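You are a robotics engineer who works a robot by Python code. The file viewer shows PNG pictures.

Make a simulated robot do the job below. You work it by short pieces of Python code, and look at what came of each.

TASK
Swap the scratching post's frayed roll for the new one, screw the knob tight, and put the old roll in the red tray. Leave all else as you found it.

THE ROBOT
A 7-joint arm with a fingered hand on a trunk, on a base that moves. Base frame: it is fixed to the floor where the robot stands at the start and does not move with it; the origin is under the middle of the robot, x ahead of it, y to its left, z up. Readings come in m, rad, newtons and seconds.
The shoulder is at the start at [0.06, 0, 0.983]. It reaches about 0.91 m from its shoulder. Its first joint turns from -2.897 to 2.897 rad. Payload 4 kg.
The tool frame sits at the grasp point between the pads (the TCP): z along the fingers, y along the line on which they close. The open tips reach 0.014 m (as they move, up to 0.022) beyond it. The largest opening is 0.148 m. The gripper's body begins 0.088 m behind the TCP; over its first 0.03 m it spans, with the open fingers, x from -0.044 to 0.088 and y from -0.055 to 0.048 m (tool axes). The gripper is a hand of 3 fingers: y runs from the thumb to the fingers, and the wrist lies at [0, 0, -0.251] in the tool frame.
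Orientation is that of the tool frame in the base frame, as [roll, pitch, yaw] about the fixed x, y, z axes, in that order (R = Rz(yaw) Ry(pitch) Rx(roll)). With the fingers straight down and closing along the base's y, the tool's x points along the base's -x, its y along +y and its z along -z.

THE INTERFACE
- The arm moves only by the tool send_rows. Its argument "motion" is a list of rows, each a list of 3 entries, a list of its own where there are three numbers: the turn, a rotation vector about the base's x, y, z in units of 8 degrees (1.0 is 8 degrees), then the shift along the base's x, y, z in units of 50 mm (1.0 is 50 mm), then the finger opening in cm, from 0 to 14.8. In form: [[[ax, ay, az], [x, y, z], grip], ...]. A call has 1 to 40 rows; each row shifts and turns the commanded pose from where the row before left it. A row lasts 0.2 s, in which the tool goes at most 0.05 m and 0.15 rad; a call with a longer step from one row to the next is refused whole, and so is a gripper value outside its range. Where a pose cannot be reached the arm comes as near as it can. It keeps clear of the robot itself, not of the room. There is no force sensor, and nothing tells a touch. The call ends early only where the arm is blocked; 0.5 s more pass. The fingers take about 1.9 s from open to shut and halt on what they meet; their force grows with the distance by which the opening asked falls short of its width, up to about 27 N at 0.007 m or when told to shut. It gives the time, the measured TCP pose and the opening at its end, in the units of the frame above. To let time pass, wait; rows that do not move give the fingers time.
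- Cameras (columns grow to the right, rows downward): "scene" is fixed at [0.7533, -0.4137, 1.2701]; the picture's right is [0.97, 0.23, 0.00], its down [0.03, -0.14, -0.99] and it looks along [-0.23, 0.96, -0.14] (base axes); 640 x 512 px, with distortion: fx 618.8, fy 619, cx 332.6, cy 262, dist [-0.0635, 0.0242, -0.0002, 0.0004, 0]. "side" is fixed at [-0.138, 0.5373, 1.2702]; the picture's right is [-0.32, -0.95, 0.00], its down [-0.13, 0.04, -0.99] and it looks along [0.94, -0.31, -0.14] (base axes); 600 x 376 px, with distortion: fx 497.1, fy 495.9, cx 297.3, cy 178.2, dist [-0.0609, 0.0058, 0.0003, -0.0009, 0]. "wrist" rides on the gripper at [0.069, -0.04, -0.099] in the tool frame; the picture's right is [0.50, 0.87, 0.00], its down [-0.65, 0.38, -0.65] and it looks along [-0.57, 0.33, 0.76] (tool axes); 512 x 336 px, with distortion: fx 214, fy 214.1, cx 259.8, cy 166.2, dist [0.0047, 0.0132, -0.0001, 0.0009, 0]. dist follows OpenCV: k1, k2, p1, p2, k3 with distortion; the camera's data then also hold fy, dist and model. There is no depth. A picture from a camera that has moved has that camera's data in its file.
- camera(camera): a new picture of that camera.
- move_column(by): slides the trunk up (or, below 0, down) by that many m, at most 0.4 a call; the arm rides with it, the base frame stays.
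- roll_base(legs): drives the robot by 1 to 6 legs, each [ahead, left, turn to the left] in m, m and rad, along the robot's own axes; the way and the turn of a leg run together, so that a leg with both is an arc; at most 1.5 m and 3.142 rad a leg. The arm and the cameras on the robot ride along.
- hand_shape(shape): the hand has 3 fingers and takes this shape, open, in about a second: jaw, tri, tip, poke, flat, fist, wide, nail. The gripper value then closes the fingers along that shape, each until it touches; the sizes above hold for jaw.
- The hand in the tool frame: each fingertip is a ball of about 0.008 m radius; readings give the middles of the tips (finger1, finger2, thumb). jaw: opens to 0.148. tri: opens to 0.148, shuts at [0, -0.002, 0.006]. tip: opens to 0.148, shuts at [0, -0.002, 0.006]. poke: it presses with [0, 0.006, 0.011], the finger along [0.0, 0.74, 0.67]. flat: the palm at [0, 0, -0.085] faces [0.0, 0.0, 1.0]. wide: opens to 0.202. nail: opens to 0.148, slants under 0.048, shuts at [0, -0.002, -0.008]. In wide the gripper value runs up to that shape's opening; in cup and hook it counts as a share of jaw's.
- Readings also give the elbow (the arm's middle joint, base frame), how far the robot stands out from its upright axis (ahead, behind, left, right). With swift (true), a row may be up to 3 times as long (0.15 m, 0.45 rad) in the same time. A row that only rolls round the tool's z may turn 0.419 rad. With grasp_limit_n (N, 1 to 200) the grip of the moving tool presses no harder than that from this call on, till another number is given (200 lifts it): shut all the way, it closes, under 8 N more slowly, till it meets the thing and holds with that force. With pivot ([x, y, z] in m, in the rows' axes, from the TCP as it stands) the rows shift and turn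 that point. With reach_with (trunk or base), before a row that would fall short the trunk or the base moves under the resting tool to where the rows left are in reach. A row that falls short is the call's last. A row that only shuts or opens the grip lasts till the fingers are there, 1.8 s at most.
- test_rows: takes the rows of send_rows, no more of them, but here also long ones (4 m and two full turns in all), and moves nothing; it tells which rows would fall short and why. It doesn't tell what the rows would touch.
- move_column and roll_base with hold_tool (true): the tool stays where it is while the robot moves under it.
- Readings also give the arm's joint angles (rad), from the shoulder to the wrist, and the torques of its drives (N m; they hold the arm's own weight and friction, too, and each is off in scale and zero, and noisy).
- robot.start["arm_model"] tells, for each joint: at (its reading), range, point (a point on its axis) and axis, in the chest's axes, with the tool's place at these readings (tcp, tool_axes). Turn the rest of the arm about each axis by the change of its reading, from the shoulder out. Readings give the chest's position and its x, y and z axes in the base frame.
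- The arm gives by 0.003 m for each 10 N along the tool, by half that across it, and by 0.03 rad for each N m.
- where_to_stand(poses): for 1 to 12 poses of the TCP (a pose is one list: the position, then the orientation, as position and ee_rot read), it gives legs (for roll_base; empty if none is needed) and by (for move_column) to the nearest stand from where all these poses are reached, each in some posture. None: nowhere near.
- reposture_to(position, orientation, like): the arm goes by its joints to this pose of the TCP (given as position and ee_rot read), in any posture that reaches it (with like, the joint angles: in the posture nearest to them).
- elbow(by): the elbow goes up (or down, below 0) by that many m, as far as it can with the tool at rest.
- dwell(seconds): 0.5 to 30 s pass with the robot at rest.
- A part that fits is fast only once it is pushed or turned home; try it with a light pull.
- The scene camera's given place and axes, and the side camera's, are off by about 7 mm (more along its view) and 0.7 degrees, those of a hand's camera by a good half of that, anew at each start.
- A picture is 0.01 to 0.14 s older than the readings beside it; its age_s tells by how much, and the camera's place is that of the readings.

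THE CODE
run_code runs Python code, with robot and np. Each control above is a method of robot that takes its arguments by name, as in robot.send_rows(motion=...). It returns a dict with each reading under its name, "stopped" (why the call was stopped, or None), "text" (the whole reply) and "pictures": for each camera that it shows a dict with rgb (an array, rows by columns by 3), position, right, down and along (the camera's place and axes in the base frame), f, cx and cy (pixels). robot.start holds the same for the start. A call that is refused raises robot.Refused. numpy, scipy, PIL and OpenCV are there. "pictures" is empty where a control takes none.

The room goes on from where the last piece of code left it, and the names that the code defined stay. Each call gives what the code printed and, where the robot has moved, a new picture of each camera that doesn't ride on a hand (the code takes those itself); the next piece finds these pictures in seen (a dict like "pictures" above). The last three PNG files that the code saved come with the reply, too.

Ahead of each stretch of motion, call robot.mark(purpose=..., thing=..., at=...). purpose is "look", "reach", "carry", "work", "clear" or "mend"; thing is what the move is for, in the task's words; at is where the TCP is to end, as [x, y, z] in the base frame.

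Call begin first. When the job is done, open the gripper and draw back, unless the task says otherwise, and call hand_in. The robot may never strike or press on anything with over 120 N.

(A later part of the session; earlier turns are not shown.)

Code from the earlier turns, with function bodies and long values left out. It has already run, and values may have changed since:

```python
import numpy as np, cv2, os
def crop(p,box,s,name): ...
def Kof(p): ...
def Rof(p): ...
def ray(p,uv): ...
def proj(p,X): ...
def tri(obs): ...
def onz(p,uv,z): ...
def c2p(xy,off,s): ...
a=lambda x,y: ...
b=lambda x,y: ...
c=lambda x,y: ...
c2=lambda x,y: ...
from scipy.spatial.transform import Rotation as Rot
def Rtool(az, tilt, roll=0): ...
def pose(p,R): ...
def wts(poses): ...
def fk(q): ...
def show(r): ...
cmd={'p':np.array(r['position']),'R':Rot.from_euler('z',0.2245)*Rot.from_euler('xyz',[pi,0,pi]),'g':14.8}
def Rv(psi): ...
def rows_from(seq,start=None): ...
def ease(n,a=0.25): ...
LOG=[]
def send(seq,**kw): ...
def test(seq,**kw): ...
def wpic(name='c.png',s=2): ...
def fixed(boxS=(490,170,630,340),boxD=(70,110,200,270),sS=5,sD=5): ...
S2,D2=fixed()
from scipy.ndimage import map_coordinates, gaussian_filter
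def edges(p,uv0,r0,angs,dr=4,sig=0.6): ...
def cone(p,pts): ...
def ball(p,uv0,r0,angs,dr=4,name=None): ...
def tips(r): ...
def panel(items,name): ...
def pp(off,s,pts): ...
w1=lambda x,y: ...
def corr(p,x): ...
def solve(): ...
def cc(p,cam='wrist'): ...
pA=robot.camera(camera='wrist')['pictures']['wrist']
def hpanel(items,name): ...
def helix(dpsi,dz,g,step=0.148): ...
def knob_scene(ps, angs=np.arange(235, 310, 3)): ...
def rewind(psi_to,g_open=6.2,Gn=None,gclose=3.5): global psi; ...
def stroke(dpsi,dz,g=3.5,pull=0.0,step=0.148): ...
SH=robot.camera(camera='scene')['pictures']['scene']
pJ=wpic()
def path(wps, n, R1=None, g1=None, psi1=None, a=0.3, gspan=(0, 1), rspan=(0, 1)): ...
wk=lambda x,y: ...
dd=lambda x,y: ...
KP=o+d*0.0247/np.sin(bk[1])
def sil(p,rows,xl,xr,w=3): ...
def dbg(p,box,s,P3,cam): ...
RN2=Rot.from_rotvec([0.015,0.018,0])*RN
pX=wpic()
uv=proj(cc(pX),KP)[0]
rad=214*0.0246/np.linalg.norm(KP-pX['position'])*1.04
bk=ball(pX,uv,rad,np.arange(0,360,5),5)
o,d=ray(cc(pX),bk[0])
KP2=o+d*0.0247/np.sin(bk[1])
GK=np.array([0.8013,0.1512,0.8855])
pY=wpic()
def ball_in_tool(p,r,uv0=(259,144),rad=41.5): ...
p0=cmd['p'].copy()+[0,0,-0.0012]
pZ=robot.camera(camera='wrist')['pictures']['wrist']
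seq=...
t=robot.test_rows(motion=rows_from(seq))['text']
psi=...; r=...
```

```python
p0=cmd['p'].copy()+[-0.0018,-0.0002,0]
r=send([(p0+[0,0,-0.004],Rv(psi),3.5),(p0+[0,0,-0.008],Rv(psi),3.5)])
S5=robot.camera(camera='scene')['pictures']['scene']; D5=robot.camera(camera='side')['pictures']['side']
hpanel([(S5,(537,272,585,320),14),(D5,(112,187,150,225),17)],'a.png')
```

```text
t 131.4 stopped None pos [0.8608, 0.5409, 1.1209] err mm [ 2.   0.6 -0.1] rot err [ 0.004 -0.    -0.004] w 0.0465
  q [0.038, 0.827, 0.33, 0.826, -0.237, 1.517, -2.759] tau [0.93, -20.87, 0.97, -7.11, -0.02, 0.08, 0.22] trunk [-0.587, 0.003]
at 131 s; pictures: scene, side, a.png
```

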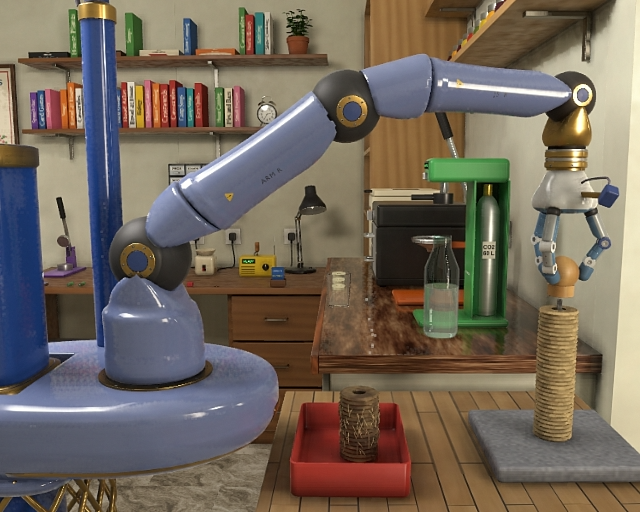

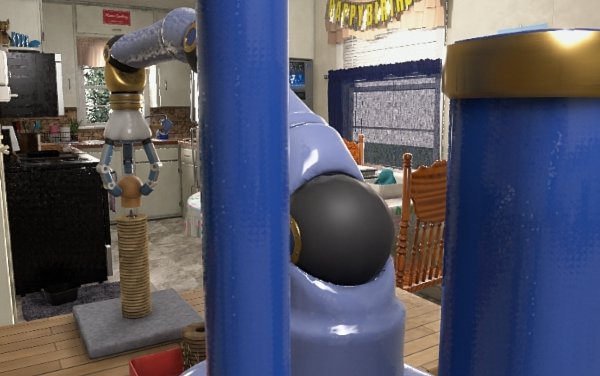

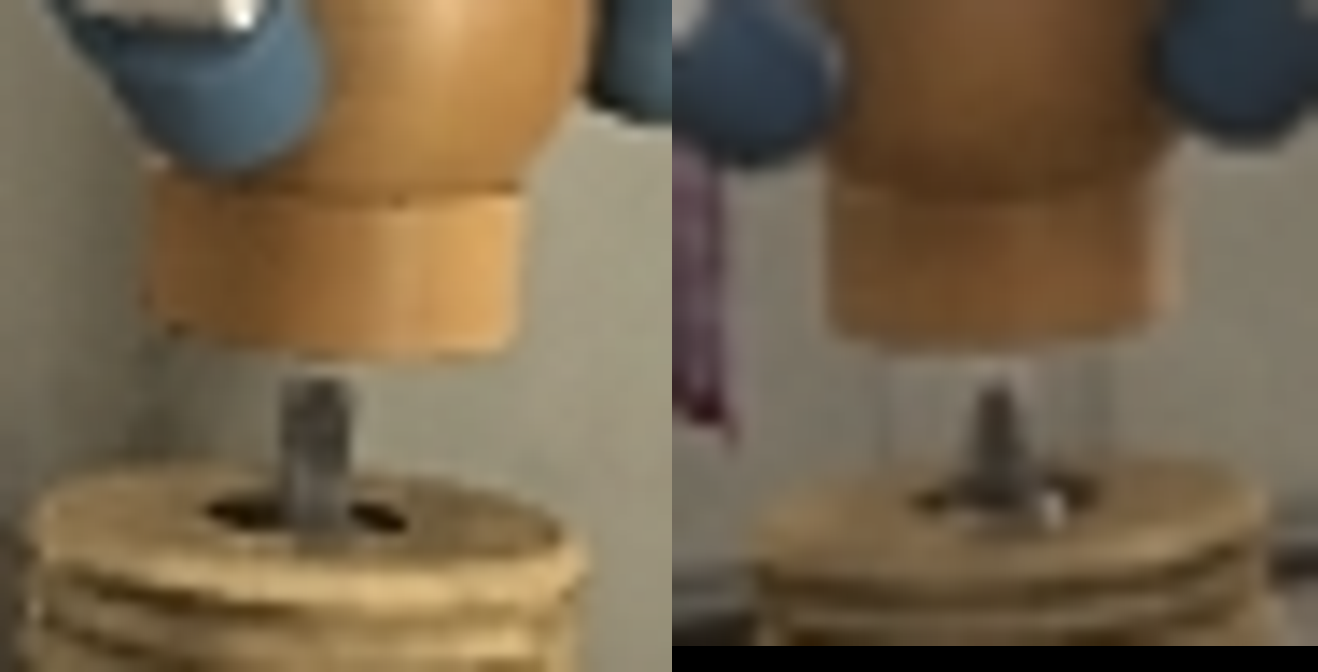

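```python
p0=cmd['p'].copy()+[-0.001,0.0004,0]
r=send([(np.array([p0[0],p0[1],z]),Rv(psi),3.5) for z in (1.1195,1.1165,1.113,1.109,1.106,1.1035)])
S6=robot.camera(camera='scene')['pictures']['scene']; D6=robot.camera(camera='side')['pictures']['side']
print(knob_scene(S6))
hpanel([(SH,(525,255,595,330),9),(S6,(525,255,595,330),9)],'a.png')
hpanel([(D6,(105,175,158,235),13)],'b.png')
```

```text
t 132.8 stopped None pos [0.859, 0.541, 1.1048] err mm [1.2 0.3 1.3] rot err [ 0.004 -0.004 -0.005] w 0.0472
  q [0.045, 0.817, 0.332, 0.897, -0.237, 1.454, -2.751] tau [0.71, -18.28, 0.85, -4.53, 0.01, 0.72, 0.3] trunk [-0.587, 0.003]
266.4
at 133 s; pictures: scene, side, a.png, b.png
```

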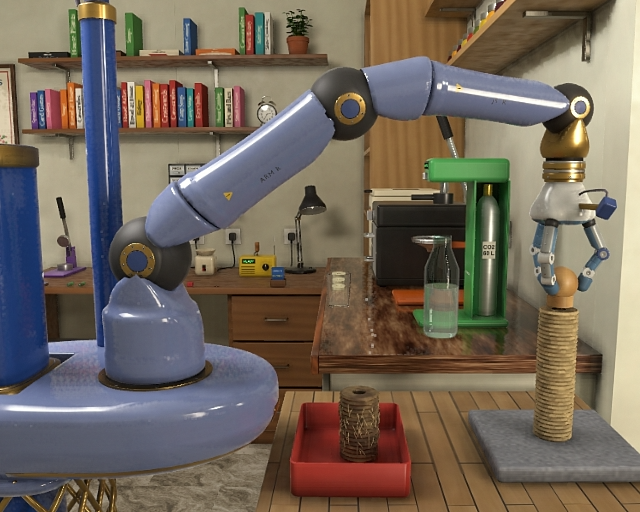

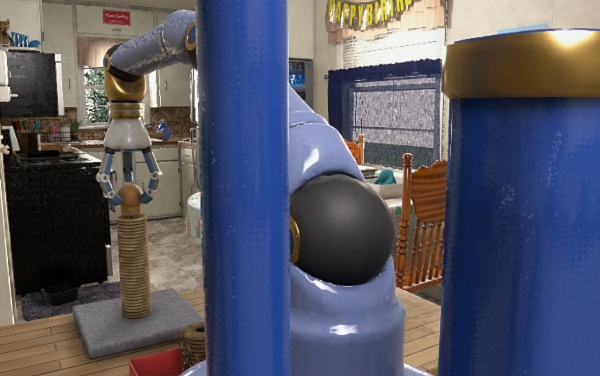

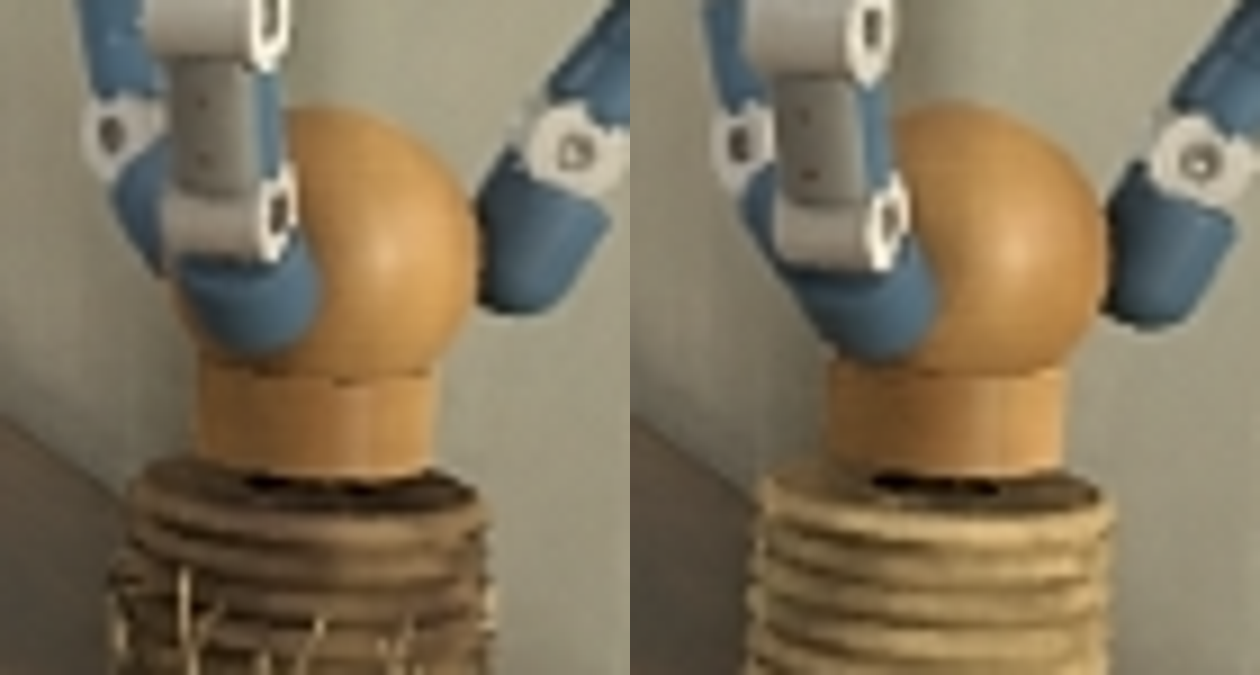

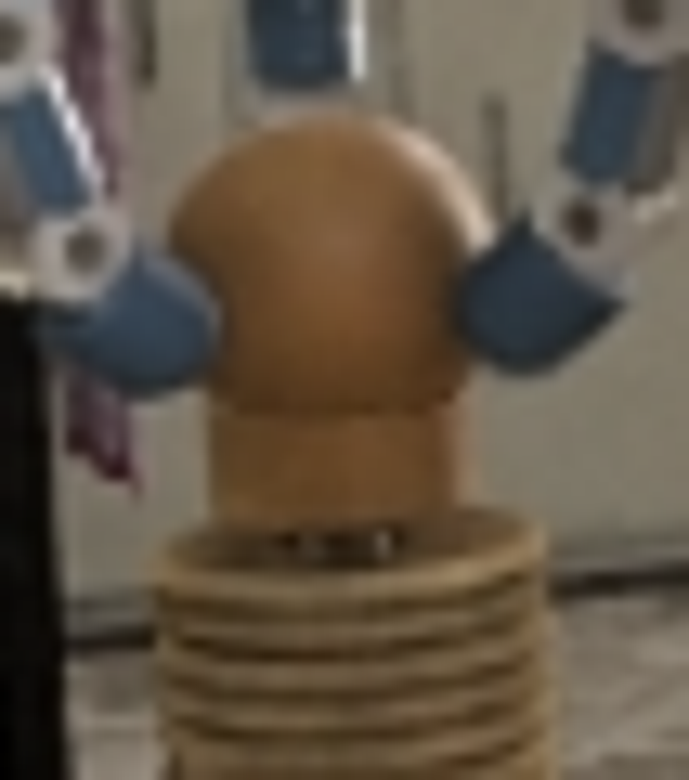

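```python
def neck_row(ps):
    # row of the ball's top edge, columns clear of the fingers
    g=ps['rgb'].astype(float); v=(g[...,0]-g[...,2]); out=[]
    for x in range(559,565):
        col=v[258:280,x]; lo=np.median(col[:4]); hi=np.median(v[275:279,x]); i=np.argmax(col>(lo+hi)/2)
        out.append(258+i-1+((lo+hi)/2-col[i-1])/(col[i]-col[i-1]))
    return round(float(np.mean(out)),2)
print('tight at start',neck_row(S2),'last threaded',neck_row(SH),'now',neck_row(S6))
o=np.array([0.0012,-0.0003,0]); ax=cmd['p']+o; n=39; dpsi=-5.75
robot.mark(purpose='work',thing='knob',at=[0.8606,0.5405,1.103])
seq=[(ax-Rot.from_euler('z',dpsi*(i+1)/n).apply(o)+[0,0,-0.0012*(i+1)/n],Rv(psi+dpsi*(i+1)/n),3.5) for i in range(n)]
r=send(seq); psi+=dpsi
S7=robot.camera(camera='scene')['pictures']['scene']; D7=robot.camera(camera='side')['pictures']['side']
print(neck_row(S7))
hpanel([(S6,(525,255,595,330),9),(S7,(525,255,595,330),9)],'a.png')
hpanel([(D6,(105,175,158,235),11),(D7,(105,175,158,235),11)],'b.png')
```

```text
tight at start 269.65 last threaded 266.5 now 266.49
t 141.0 stopped None pos [0.8587, 0.54, 1.1036] err mm [ 0.9 -0.   1.3] rot err [ 0.007 -0.002 -0.004] w 0.0479
  q [-0.387, 0.876, -0.684, 0.902, 0.515, 1.497, 2.653] tau [2.33, -19.42, -3.78, -6.2, -0.38, -0.08, 0.28] trunk [-0.587, 0.003]
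260.38
at 141 s; pictures: scene, side, a.png, b.png
```

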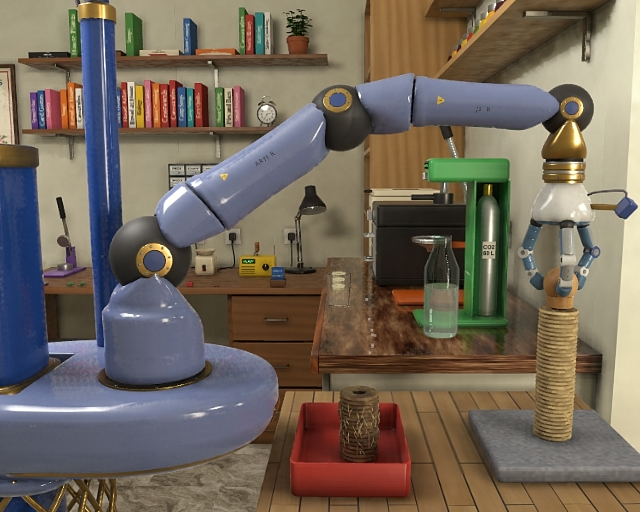

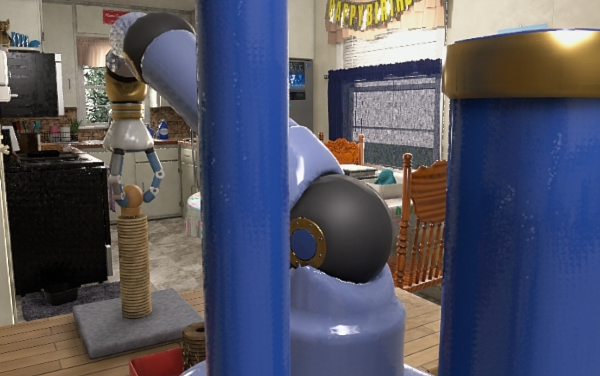

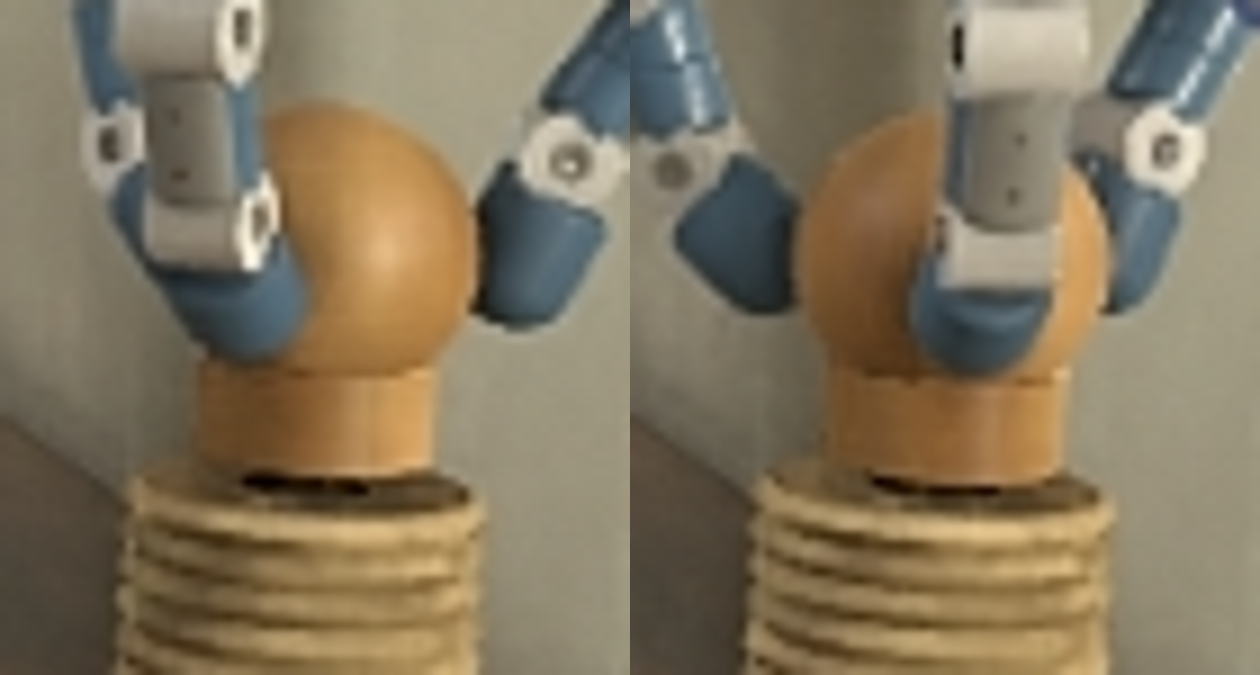

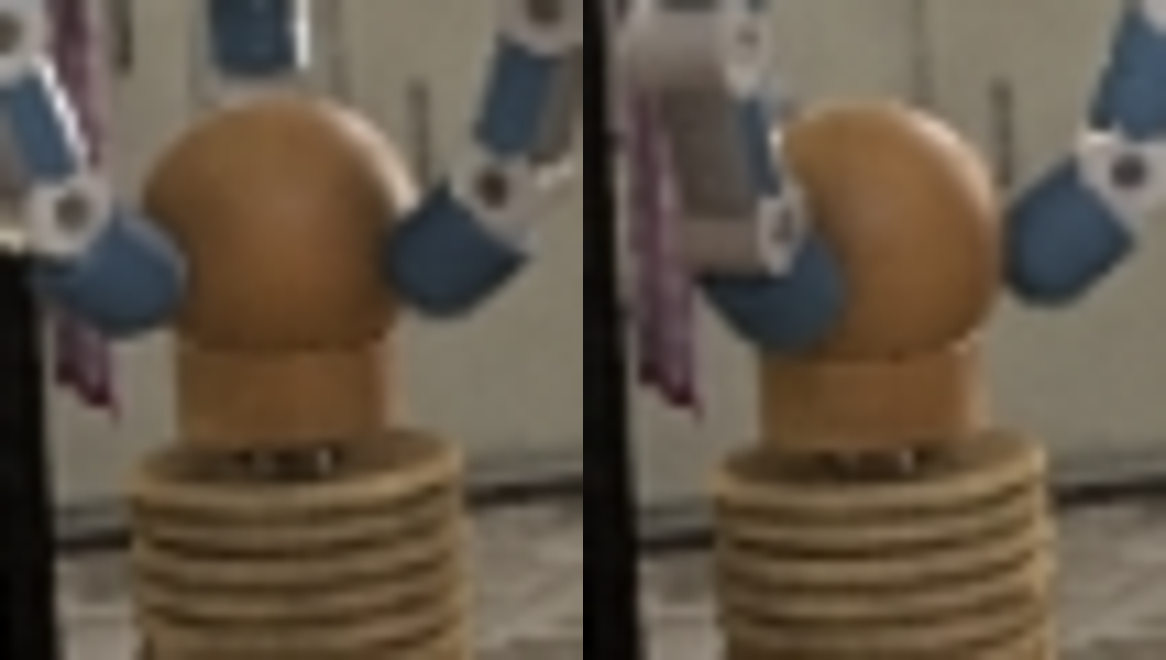

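```python
tot=5.75
G=np.array([0.8600,0.5403,1.1045])
r=rewind(1.65,Gn=G); print(r['fingertips'])
S8=robot.camera(camera='scene')['pictures']['scene']; print(neck_row(S8))
def cw(dpsi,dz,pre=0.0,g=3.5,step=0.148):
    n=int(np.ceil(abs(dpsi)/step)); p0=cmd['p'].copy()
    return [(p0+[0,0,dz*(i+1)/n+pre*min(1,(i+1)/3)],Rv(psi+dpsi*(i+1)/n),g) for i in range(n)]
r=send(cw(-5.9,-0.0012,pre=-0.001)); psi-=5.9; tot+=5.9
G=np.array([0.8600,0.5403,1.1035])
r=rewind(1.65,Gn=G); print(r['fingertips'])
S9=robot.camera(camera='scene')['pictures']['scene']; print(neck_row(S9))
if neck_row(S9)>neck_row(S8)+0.4:
    r=send(cw(-5.9,-0.0012,pre=-0.001)); psi-=5.9; tot+=5.9
S10=robot.camera(camera='scene')['pictures']['scene']
hpanel([(S9,(525,255,595,330),9),(S10,(525,255,595,330),9)],'a.png'); print(tot)
```

```text
t 146.4 stopped None pos [0.8611, 0.5394, 1.105] err mm [ 1.1 -0.9  0.5] rot err [ 0.003  0.003 -0.004] w 0.0451
  q [0.058, 0.834, 0.36, 0.871, -0.26, 1.475, -2.777] tau [2.44, -25.15, 0.99, -8.67, -0.37, 0.5, 0.26] trunk [-0.587, 0.003]
[[0.0241, 0.013, 0.0053], [-0.0252, 0.0141, 0.005], [0.0001, -0.0281, 0.0045]]
266.8
t 154.9 stopped None pos [0.8625, 0.5396, 1.1028] err mm [ 2.5 -0.7  0.5] rot err [ 0.001 -0.    -0.01 ] w 0.0449
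  q [-0.398, 0.895, -0.728, 0.883, 0.548, 1.515, 2.77] tau [0.95, -24.79, -4.26, -7.07, -0.14, 0.9, 0.3] trunk [-0.587, 0.003]
t 160.2 stopped None pos [0.8611, 0.539, 1.1064] err mm [ 1.1 -1.3  2.9] rot err [-0.     0.003 -0.005] w 0.047
  q [0.042, 0.833, 0.33, 0.862, -0.243, 1.478, -2.782] tau [1.26, -22.74, 1.18, -8.23, -0.14, -0.26, 0.16] trunk [-0.587, 0.003]
[[0.0242, 0.0138, 0.004], [-0.0259, 0.0156, 0.0055], [-0.0003, -0.0274, 0.0044]]
267.53
t 169.1 stopped None pos [0.8614, 0.5402, 1.1045] err mm [ 1.4 -0.1  3.2] rot err [0.004 0.001 0.   ] w 0.047
  q [-0.379, 0.89, -0.689, 0.871, 0.522, 1.52, 2.772] tau [-0.75, -21.78, -2.53, -7.85, 0.57, -0.11, 0.29] trunk [-0.587, 0.003]
17.55
at 169 s; pictures: scene, side, a.png
```

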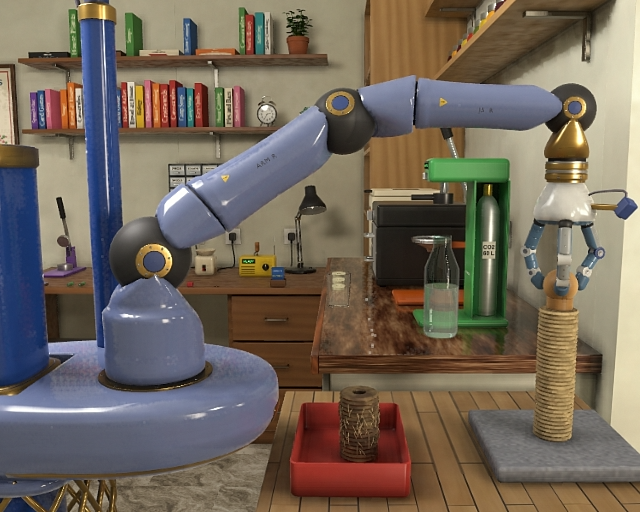

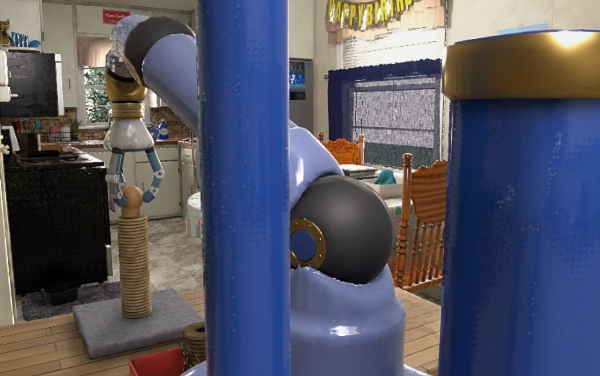

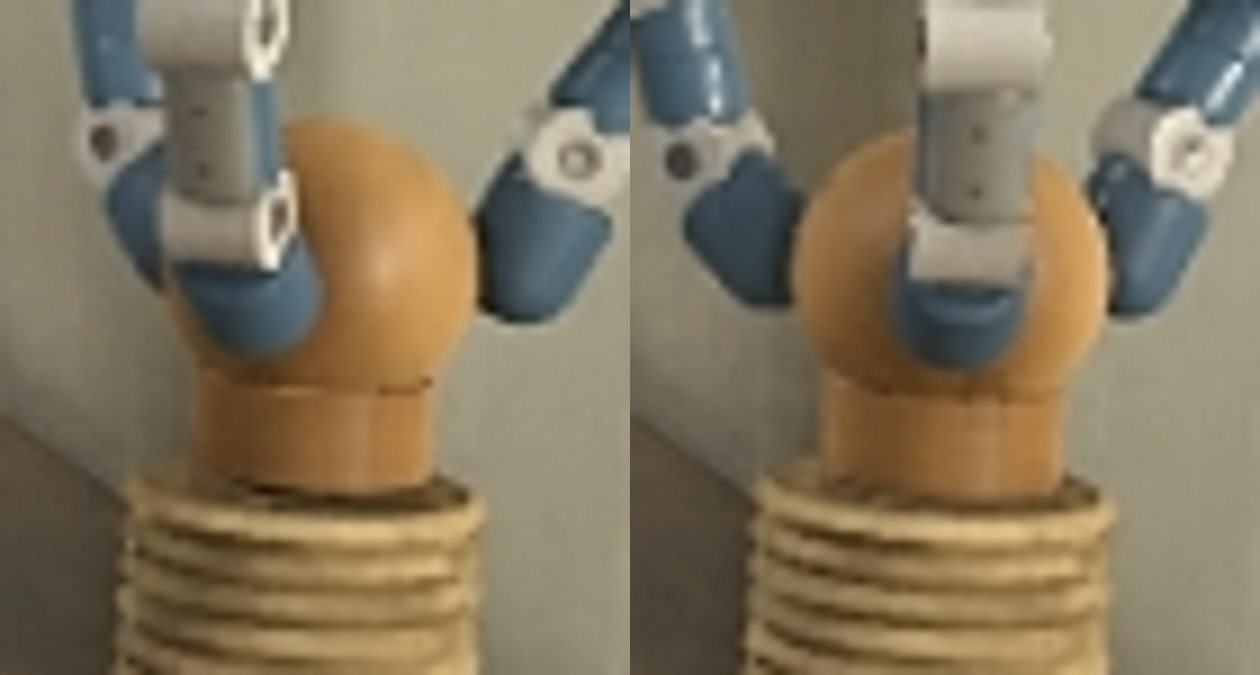

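```python
G=np.array([0.8595,0.5405,1.1008])
r=rewind(1.65,Gn=G); print(r['fingertips'])
S11=robot.camera(camera='scene')['pictures']['scene']; print(neck_row(S11))
if neck_row(S11)<268.6:
    r=send(cw(-5.9,-0.0012,pre=-0.001)); psi-=5.9; tot+=5.9
    G=np.array([0.8595,0.5405,1.0995])
    r=rewind(1.65,Gn=G); print(r['fingertips'])
S12=robot.camera(camera='scene')['pictures']['scene']; print(neck_row(S12))
hpanel([(S11,(525,255,595,330),9),(S12,(525,255,595,330),9)],'a.png'); print(tot)
```

```text
t 175.2 stopped None pos [0.8605, 0.5401, 1.1027] err mm [ 1.  -0.4  1.9] rot err [ 0.006 -0.001 -0.   ] w 0.0448
  q [0.044, 0.826, 0.323, 0.89, -0.232, 1.454, -2.789] tau [1.51, -22.79, 1.0, -7.97, -0.19, 0.4, 0.2] trunk [-0.587, 0.003]
[[0.0235, 0.0143, 0.0057], [-0.0242, 0.0132, 0.0045], [-0.0002, -0.0279, 0.0044]]
268.59
t 183.5 stopped None pos [0.861, 0.5403, 1.1011] err mm [ 1.5 -0.2  2.5] rot err [ 0.004  0.    -0.001] w 0.0446
  q [-0.396, 0.894, -0.716, 0.89, 0.541, 1.508, 2.763] tau [0.82, -23.23, -3.97, -8.61, 0.16, -0.44, 0.26] trunk [-0.587, 0.003]
t 189.5 stopped None pos [0.8624, 0.5413, 1.1026] err mm [2.9 0.8 3.1] rot err [ 0.001  0.002 -0.001] w 0.0447
  q [0.049, 0.834, 0.347, 0.874, -0.255, 1.468, -2.78] tau [0.81, -23.28, 1.63, -7.99, 0.14, 0.42, 0.2] trunk [-0.587, 0.003]
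[[0.0248, 0.0147, 0.0056], [-0.0252, 0.0134, 0.0044], [-0.0002, -0.0273, 0.0046]]
269.37
23.450000000000003
at 189 s; pictures: scene, side, a.png
```

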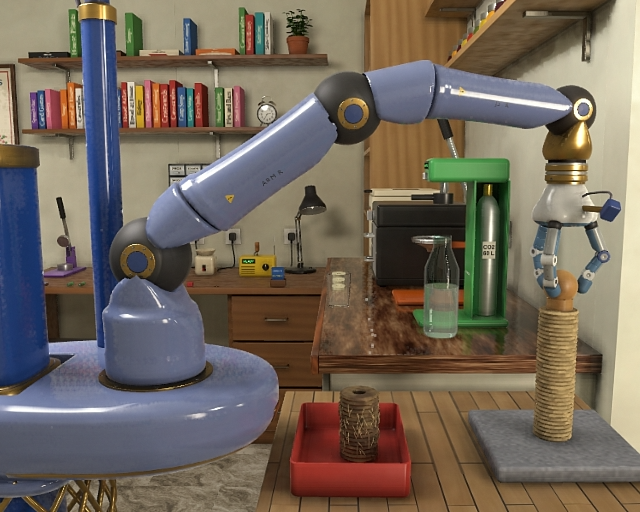

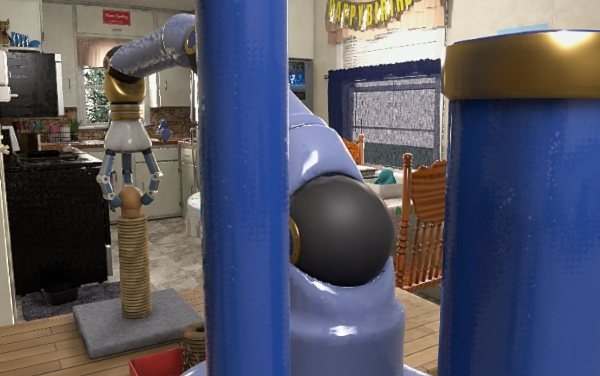

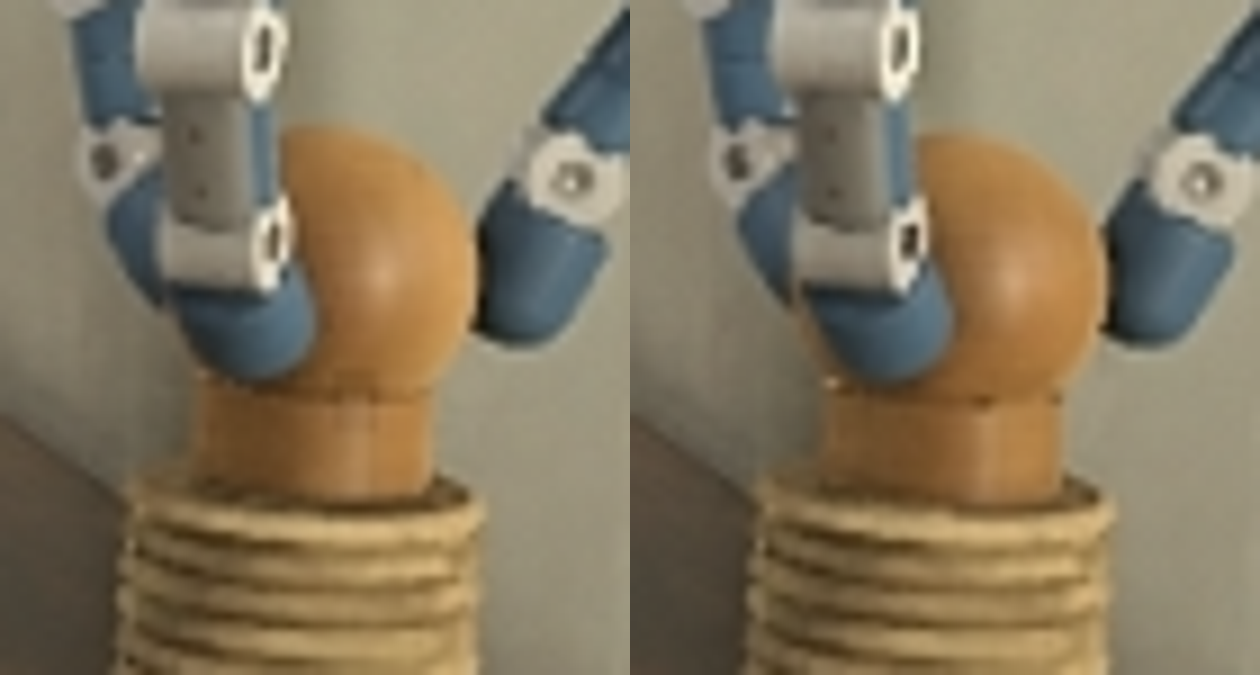

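```python
def base_shift(ps,ref=S12):
    box=(slice(405,490),slice(462,640))
    A=cv2.cvtColor(ref['rgb'],cv2.COLOR_RGB2GRAY).astype(np.float32)[box]; B=cv2.cvtColor(ps['rgb'],cv2.COLOR_RGB2GRAY).astype(np.float32)[box]
    A=gaussian_filter(A,1);B=gaussian_filter(B,1); A=(A-A.mean())/A.std(); B=(B-B.mean())/B.std()
    return round(float(np.abs(A-B).mean()),3)
print('ref diff',base_shift(S11),base_shift(S2))
for k in range(14):
    p0=cmd['p']+[0,0,-0.0003 if k<4 else -0.00005]
    r=send([(p0,Rv(psi-0.14),3.5),(p0,Rv(psi-0.28),3.5)]); psi-=0.28; tot+=0.28
    Sx=robot.camera(camera='scene')['pictures']['scene']; bs_=base_shift(Sx)
    print('   tot',round(tot,2),'base diff',bs_)
    if abs(r['joint torques'][6]-0.26)>0.15 or bs_>0.12 or r['stopped']: break
hpanel([(S12,(460,255,640,495),3.5),(Sx,(460,255,640,495),3.5)],'a.png')
```

```text
ref diff 0.02 0.087
t 190.2 stopped None pos [0.8624, 0.5413, 1.1026] err mm [2.9 0.8 3.4] rot err [0.002 0.001 0.001] w 0.0447
  q [0.03, 0.829, 0.3, 0.874, -0.218, 1.464, -2.52] tau [1.01, -23.46, 0.92, -8.12, -0.04, 0.65, 0.29] trunk [-0.587, 0.003]
   tot 23.73 base diff 0.02
t 190.9 stopped None pos [0.8623, 0.5412, 1.1025] err mm [2.8 0.7 3.6] rot err [0.004 0.001 0.001] w 0.0449
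  q [0.01, 0.822, 0.251, 0.878, -0.182, 1.459, -2.255] tau [0.61, -23.61, 0.89, -7.41, 0.15, 0.69, 0.25] trunk [-0.587, 0.003]
   tot 24.01 base diff 0.02
t 191.8 stopped None pos [0.8623, 0.541, 1.1025] err mm [2.8 0.5 3.9] rot err [ 0.     0.    -0.001] w 0.0448
  q [-0.01, 0.82, 0.202, 0.876, -0.147, 1.457, -1.988] tau [0.39, -23.46, 0.93, -7.79, 0.27, 0.56, 0.24] trunk [-0.587, 0.003]
   tot 24.29 base diff 0.026
t 192.5 stopped None pos [0.8623, 0.5409, 1.1023] err mm [2.8 0.4 4. ] rot err [ 0.002  0.002 -0.002] w 0.0445
  q [-0.033, 0.817, 0.154, 0.88, -0.112, 1.452, -1.724] tau [-0.49, -22.0, 1.4, -7.54, 0.65, 0.51, 0.28] trunk [-0.587, 0.003]
   tot 24.57 base diff 0.032
t 193.4 stopped None pos [0.8608, 0.5397, 1.1036] err mm [ 1.3 -0.8  5.3] rot err [ 0.003 -0.003 -0.001] w 0.0444
  q [-0.077, 0.808, 0.051, 0.888, -0.037, 1.442, -1.478] tau [0.16, -22.18, 0.36, -7.01, 0.36, 0.63, 0.3] trunk [-0.587, 0.003]
   tot 24.85 base diff 0.045
t 194.1 stopped None pos [0.8607, 0.5395, 1.1036] err mm [ 1.2 -1.   5.4] rot err [-0.001 -0.001 -0.002] w 0.0443
  q [-0.098, 0.806, 0.003, 0.89, -0.002, 1.442, -1.215] tau [0.35, -23.39, -0.01, -7.45, 0.2, 0.54, 0.25] trunk [-0.587, 0.003]
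   tot 25.13 base diff 0.05
t 194.9 stopped None pos [0.8604, 0.5395, 1.1034] err mm [ 0.9 -1.   5.3] rot err [-0.003 -0.003  0.   ] w 0.0444
  q [-0.12, 0.806, -0.045, 0.892, 0.031, 1.44, -0.953] tau [0.09, -21.39, -0.15, -6.97, 0.35, 0.67, 0.29] trunk [-0.587, 0.003]
   tot 25.41 base diff 0.053
t 195.6 stopped None pos [0.8604, 0.5395, 1.1034] err mm [ 0.9 -1.   5.3] rot err [0.001 0.001 0.001] w 0.0444
  q [-0.141, 0.813, -0.093, 0.885, 0.068, 1.447, -0.689] tau [0.6, -21.33, -0.63, -8.04, 0.25, -0.03, 0.34] trunk [-0.587, 0.003]
   tot 25.69 base diff 0.06
t 196.3 stopped None pos [0.8611, 0.5401, 1.1018] err mm [ 1.6 -0.4  3.8] rot err [0.    0.001 0.002] w 0.0444
  q [-0.161, 0.815, -0.14, 0.883, 0.103, 1.449, -0.428] tau [0.74, -23.19, -0.66, -8.78, 0.2, -0.37, 0.42] trunk [-0.587, 0.003]
   tot 25.97 base diff 0.065
at 196 s; pictures: scene, side, a.png
```

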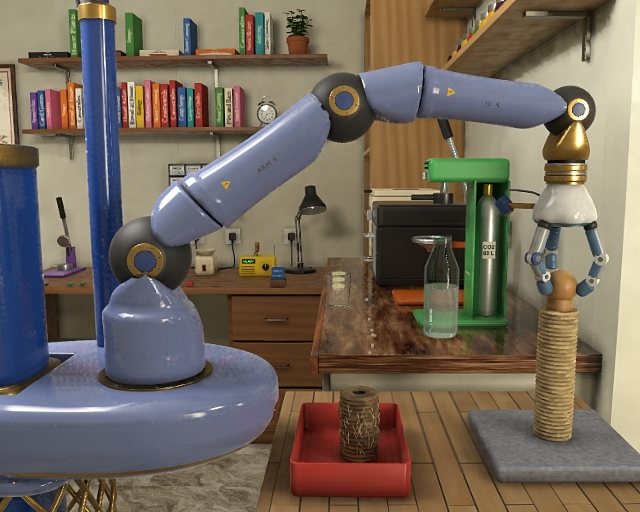

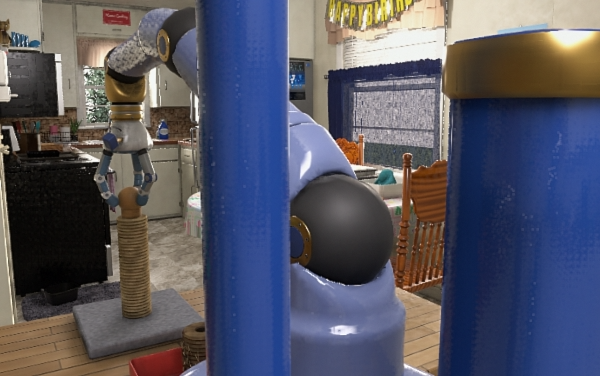

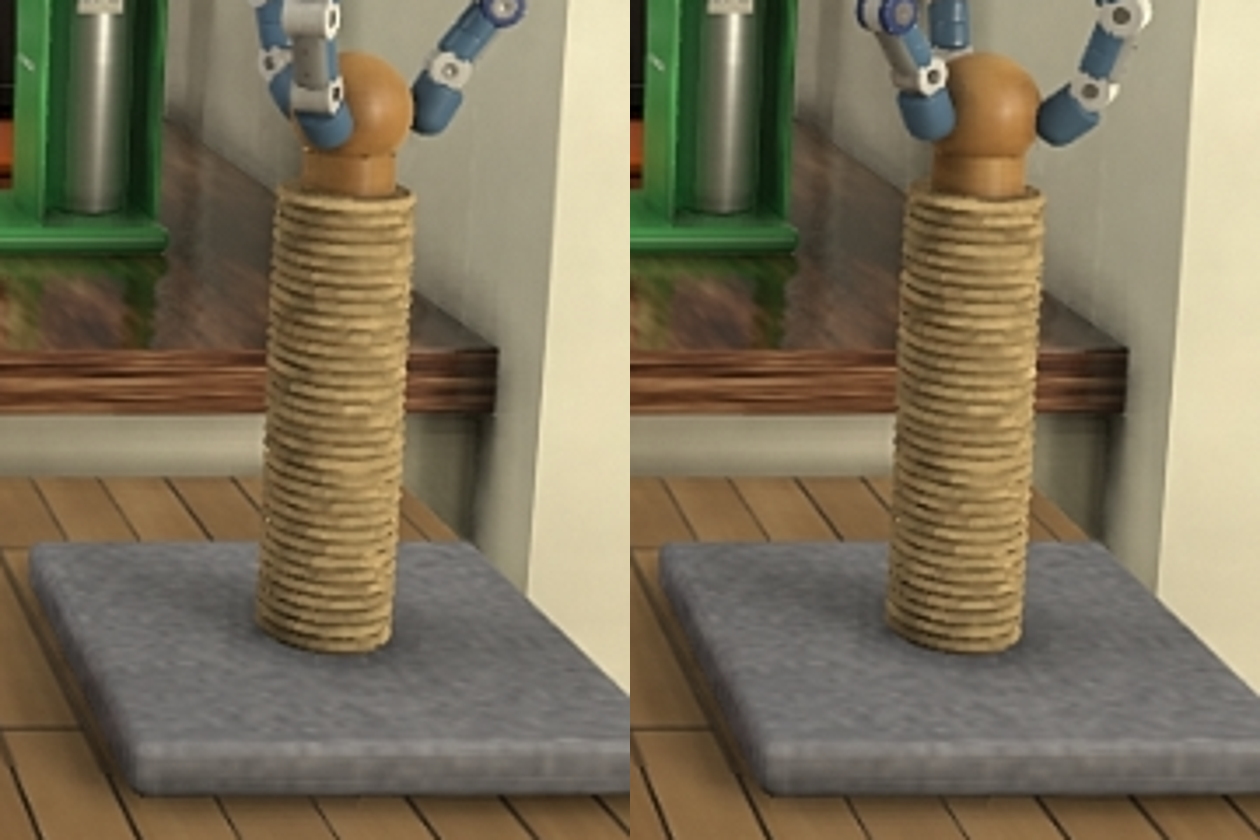

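```python
prev=Sx; taus=[]
for k in range(6):
    p0=cmd['p']+[0,0,-0.00005]
    r=send([(p0,Rv(psi-0.1),3.5),(p0,Rv(psi-0.2),3.5)]); psi-=0.2; tot+=0.2
    Sx=robot.camera(camera='scene')['pictures']['scene']; bs_=base_shift(Sx,prev); prev=Sx
    taus.append(r['joint torques'][6]); print('   tot',round(tot,2),'base diff',bs_,r['fingertips'])
    if bs_>0.045 or r['stopped'] or taus[-1]>1.3: break
    if len(taus)>=3 and taus[-1]<taus[-3]+0.05: break
hpanel([(S12,(460,255,640,495),3.5),(Sx,(460,255,640,495),3.5)],'a.png'); print(taus,neck_row(Sx))
```

```text
t 197.0 stopped None pos [0.861, 0.54, 1.1017] err mm [ 1.5 -0.5  3.7] rot err [-0.    -0.002  0.001] w 0.0444
  q [-0.176, 0.817, -0.173, 0.885, 0.127, 1.449, -0.237] tau [0.98, -22.67, -1.22, -8.0, 0.15, -0.37, 0.46] trunk [-0.587, 0.003]
   tot 26.17 base diff 0.013 [[0.0248, 0.0147, 0.0056], [-0.024, 0.0152, 0.0052], [0.0003, -0.027, 0.0051]]
t 197.8 stopped None pos [0.8608, 0.5402, 1.1017] err mm [ 1.3 -0.3  3.8] rot err [-0.007  0.     0.004] w 0.0444
  q [-0.195, 0.819, -0.209, 0.885, 0.147, 1.452, -0.049] tau [0.73, -22.64, -0.6, -7.76, 0.46, -0.37, 0.55] trunk [-0.587, 0.003]
   tot 26.37 base diff 0.016 [[0.0244, 0.0133, 0.0048], [-0.024, 0.0152, 0.0052], [0.0003, -0.027, 0.0051]]
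t 198.6 stopped None pos [0.859, 0.54, 1.1023] err mm [-0.5 -0.5  4.4] rot err [-0.002 -0.001  0.009] w 0.0444
  q [-0.208, 0.82, -0.241, 0.887, 0.176, 1.452, 0.134] tau [0.84, -20.79, -1.28, -7.16, 0.18, -0.3, 0.73] trunk [-0.587, 0.003]
   tot 26.57 base diff 0.013 [[0.0266, 0.0137, 0.0055], [-0.0225, 0.016, 0.005], [0.0003, -0.027, 0.0051]]
t 199.3 stopped None pos [0.8588, 0.5403, 1.1023] err mm [-0.7 -0.2  4.5] rot err [-0.001 -0.001  0.018] w 0.0444
  q [-0.22, 0.822, -0.272, 0.888, 0.201, 1.454, 0.314] tau [1.69, -20.46, -2.01, -7.6, 0.05, -0.21, 0.85] trunk [-0.587, 0.003]
   tot 26.77 base diff 0.013 [[0.0257, 0.0123, 0.0047], [-0.0232, 0.0169, 0.0053], [0.0003, -0.027, 0.0051]]
t 200.0 stopped None pos [0.859, 0.5407, 1.102] err mm [-0.5  0.2  4.2] rot err [-0.004 -0.     0.022] w 0.0444
  q [-0.236, 0.826, -0.307, 0.888, 0.223, 1.457, 0.499] tau [3.09, -22.14, -3.01, -7.74, -0.45, -0.38, 1.02] trunk [-0.587, 0.003]
   tot 26.97 base diff 0.02 [[0.0265, 0.0107, 0.0052], [-0.0232, 0.0169, 0.0053], [0.0003, -0.027, 0.0051]]
t 201.1 stopped None pos [0.8593, 0.5425, 1.1016] err mm [-0.2  2.   3.9] rot err [-0.001  0.001  0.034] w 0.0443
  q [-0.248, 0.833, -0.337, 0.881, 0.25, 1.463, 0.679] tau [4.57, -22.14, -4.17, -8.23, -0.77, -0.85, 1.21] trunk [-0.587, 0.003]
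   tot 27.17 base diff 0.015 [[0.0265, 0.0107, 0.0052], [-0.0235, 0.0152, 0.0049], [0.0003, -0.027, 0.0051]]
[0.46, 0.55, 0.73, 0.85, 1.02, 1.21] 260.45
at 201 s; pictures: scene, side, a.png
```

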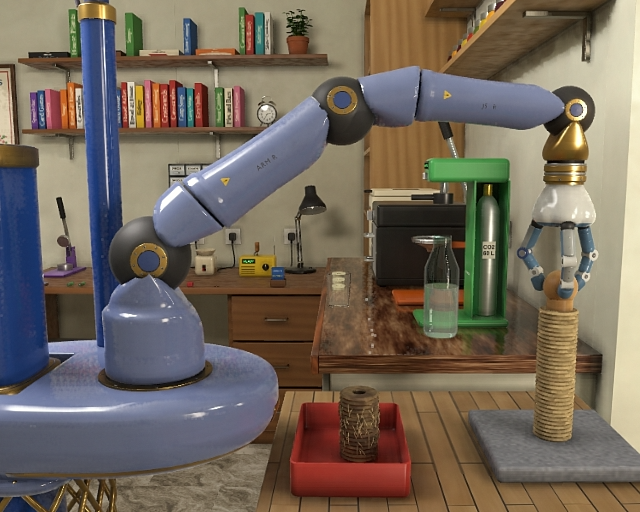

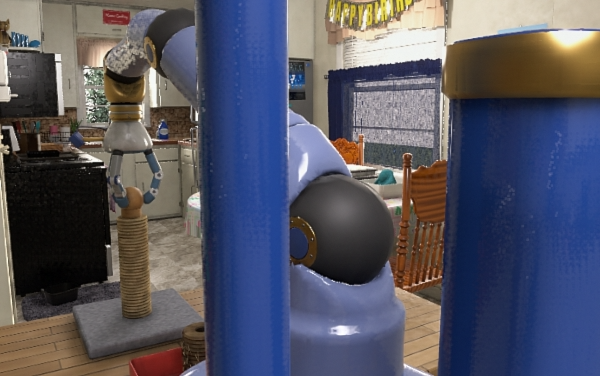

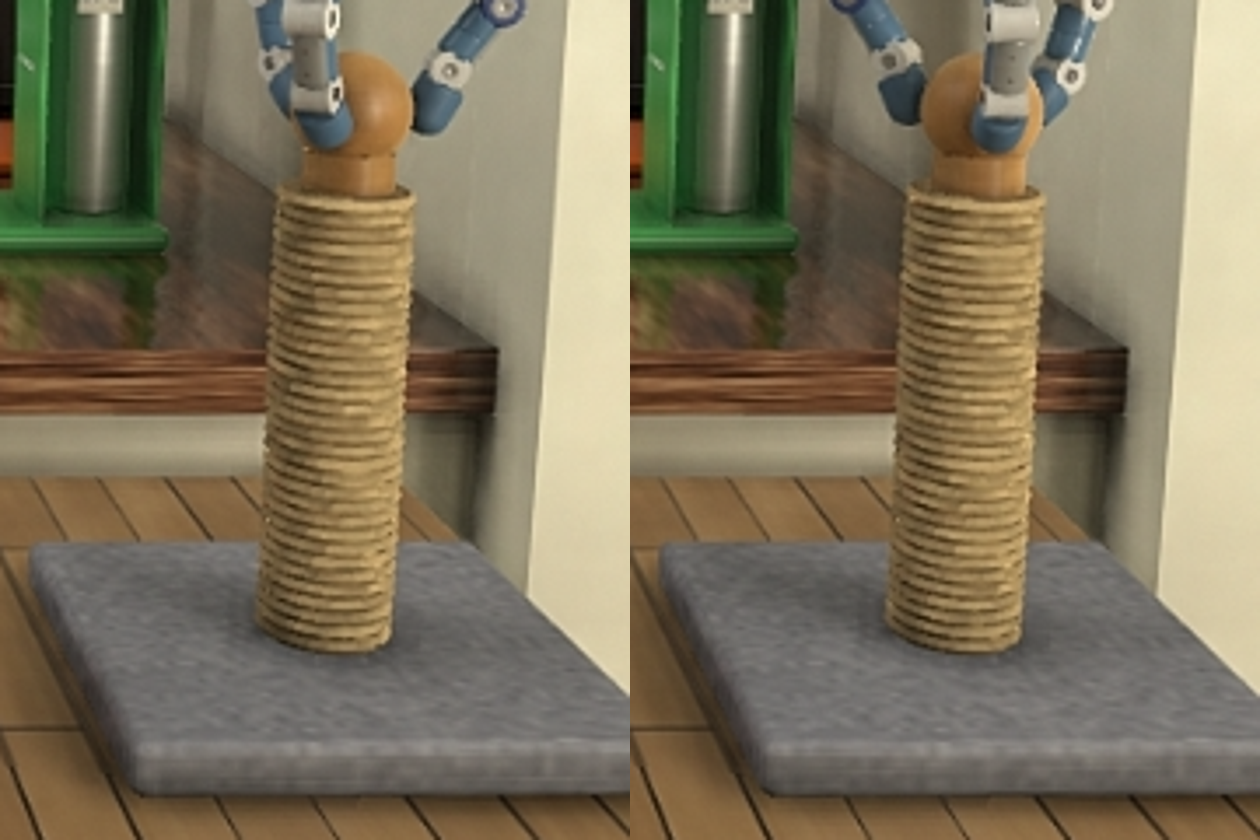

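```python
p0=cmd['p'].copy()
END=np.array([0.70,0.495,1.25])
robot.mark(purpose='clear',thing='knob',at=[float(x) for x in END])
seq=[(p0,Rv(psi+0.03),5.6),(p0,Rv(psi+0.03),7.6),(p0+[0,0,0.008],Rv(psi+0.03),8.6),(p0+[-0.002,0,0.028],Rv(psi+0.03),9.6),(p0+[-0.012,-0.003,0.055],Rv(psi+0.03),10.6)]
q0=seq[-1][0]
for s in (0.16,0.38,0.6,0.79,0.93,1.0): seq.append((q0+(END-q0)*s,Rv(psi+0.03),10.6+4.2*s))
print(robot.test_rows(motion=rows_from(seq))['text'])
r=send(seq)
pF_=wpic(); SF_=robot.camera(camera='scene')['pictures']['scene']; DF_=robot.camera(camera='side')['pictures']['side']
print(neck_row(SF_),neck_row(S2))
hpanel([(S2,(460,255,640,495),3.5),(SF_,(460,255,640,495),3.5)],'a.png')
hpanel([(S2,(525,260,595,335),9),(SF_,(525,260,595,335),9)],'b.png')
```

```text
every row is in reach
fingertips at the last pose, as now bent (base frame): [[0.723, 0.514, 1.248], [0.705, 0.466, 1.249], [0.677, 0.507, 1.249]]
t 204.7 stopped None pos [0.7008, 0.4939, 1.2552] err mm [ 0.8 -1.1  5.2] rot err [0.001 0.    0.002] w 0.1466
  q [-0.412, 0.22, -0.367, 1.375, 0.079, 1.562, 0.745] tau [1.43, -11.96, -0.85, -7.11, 0.1, 0.14, 0.23] trunk [-0.587, 0.003]
269.72 269.65
at 205 s; pictures: scene, side, c.png, a.png, b.png
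```

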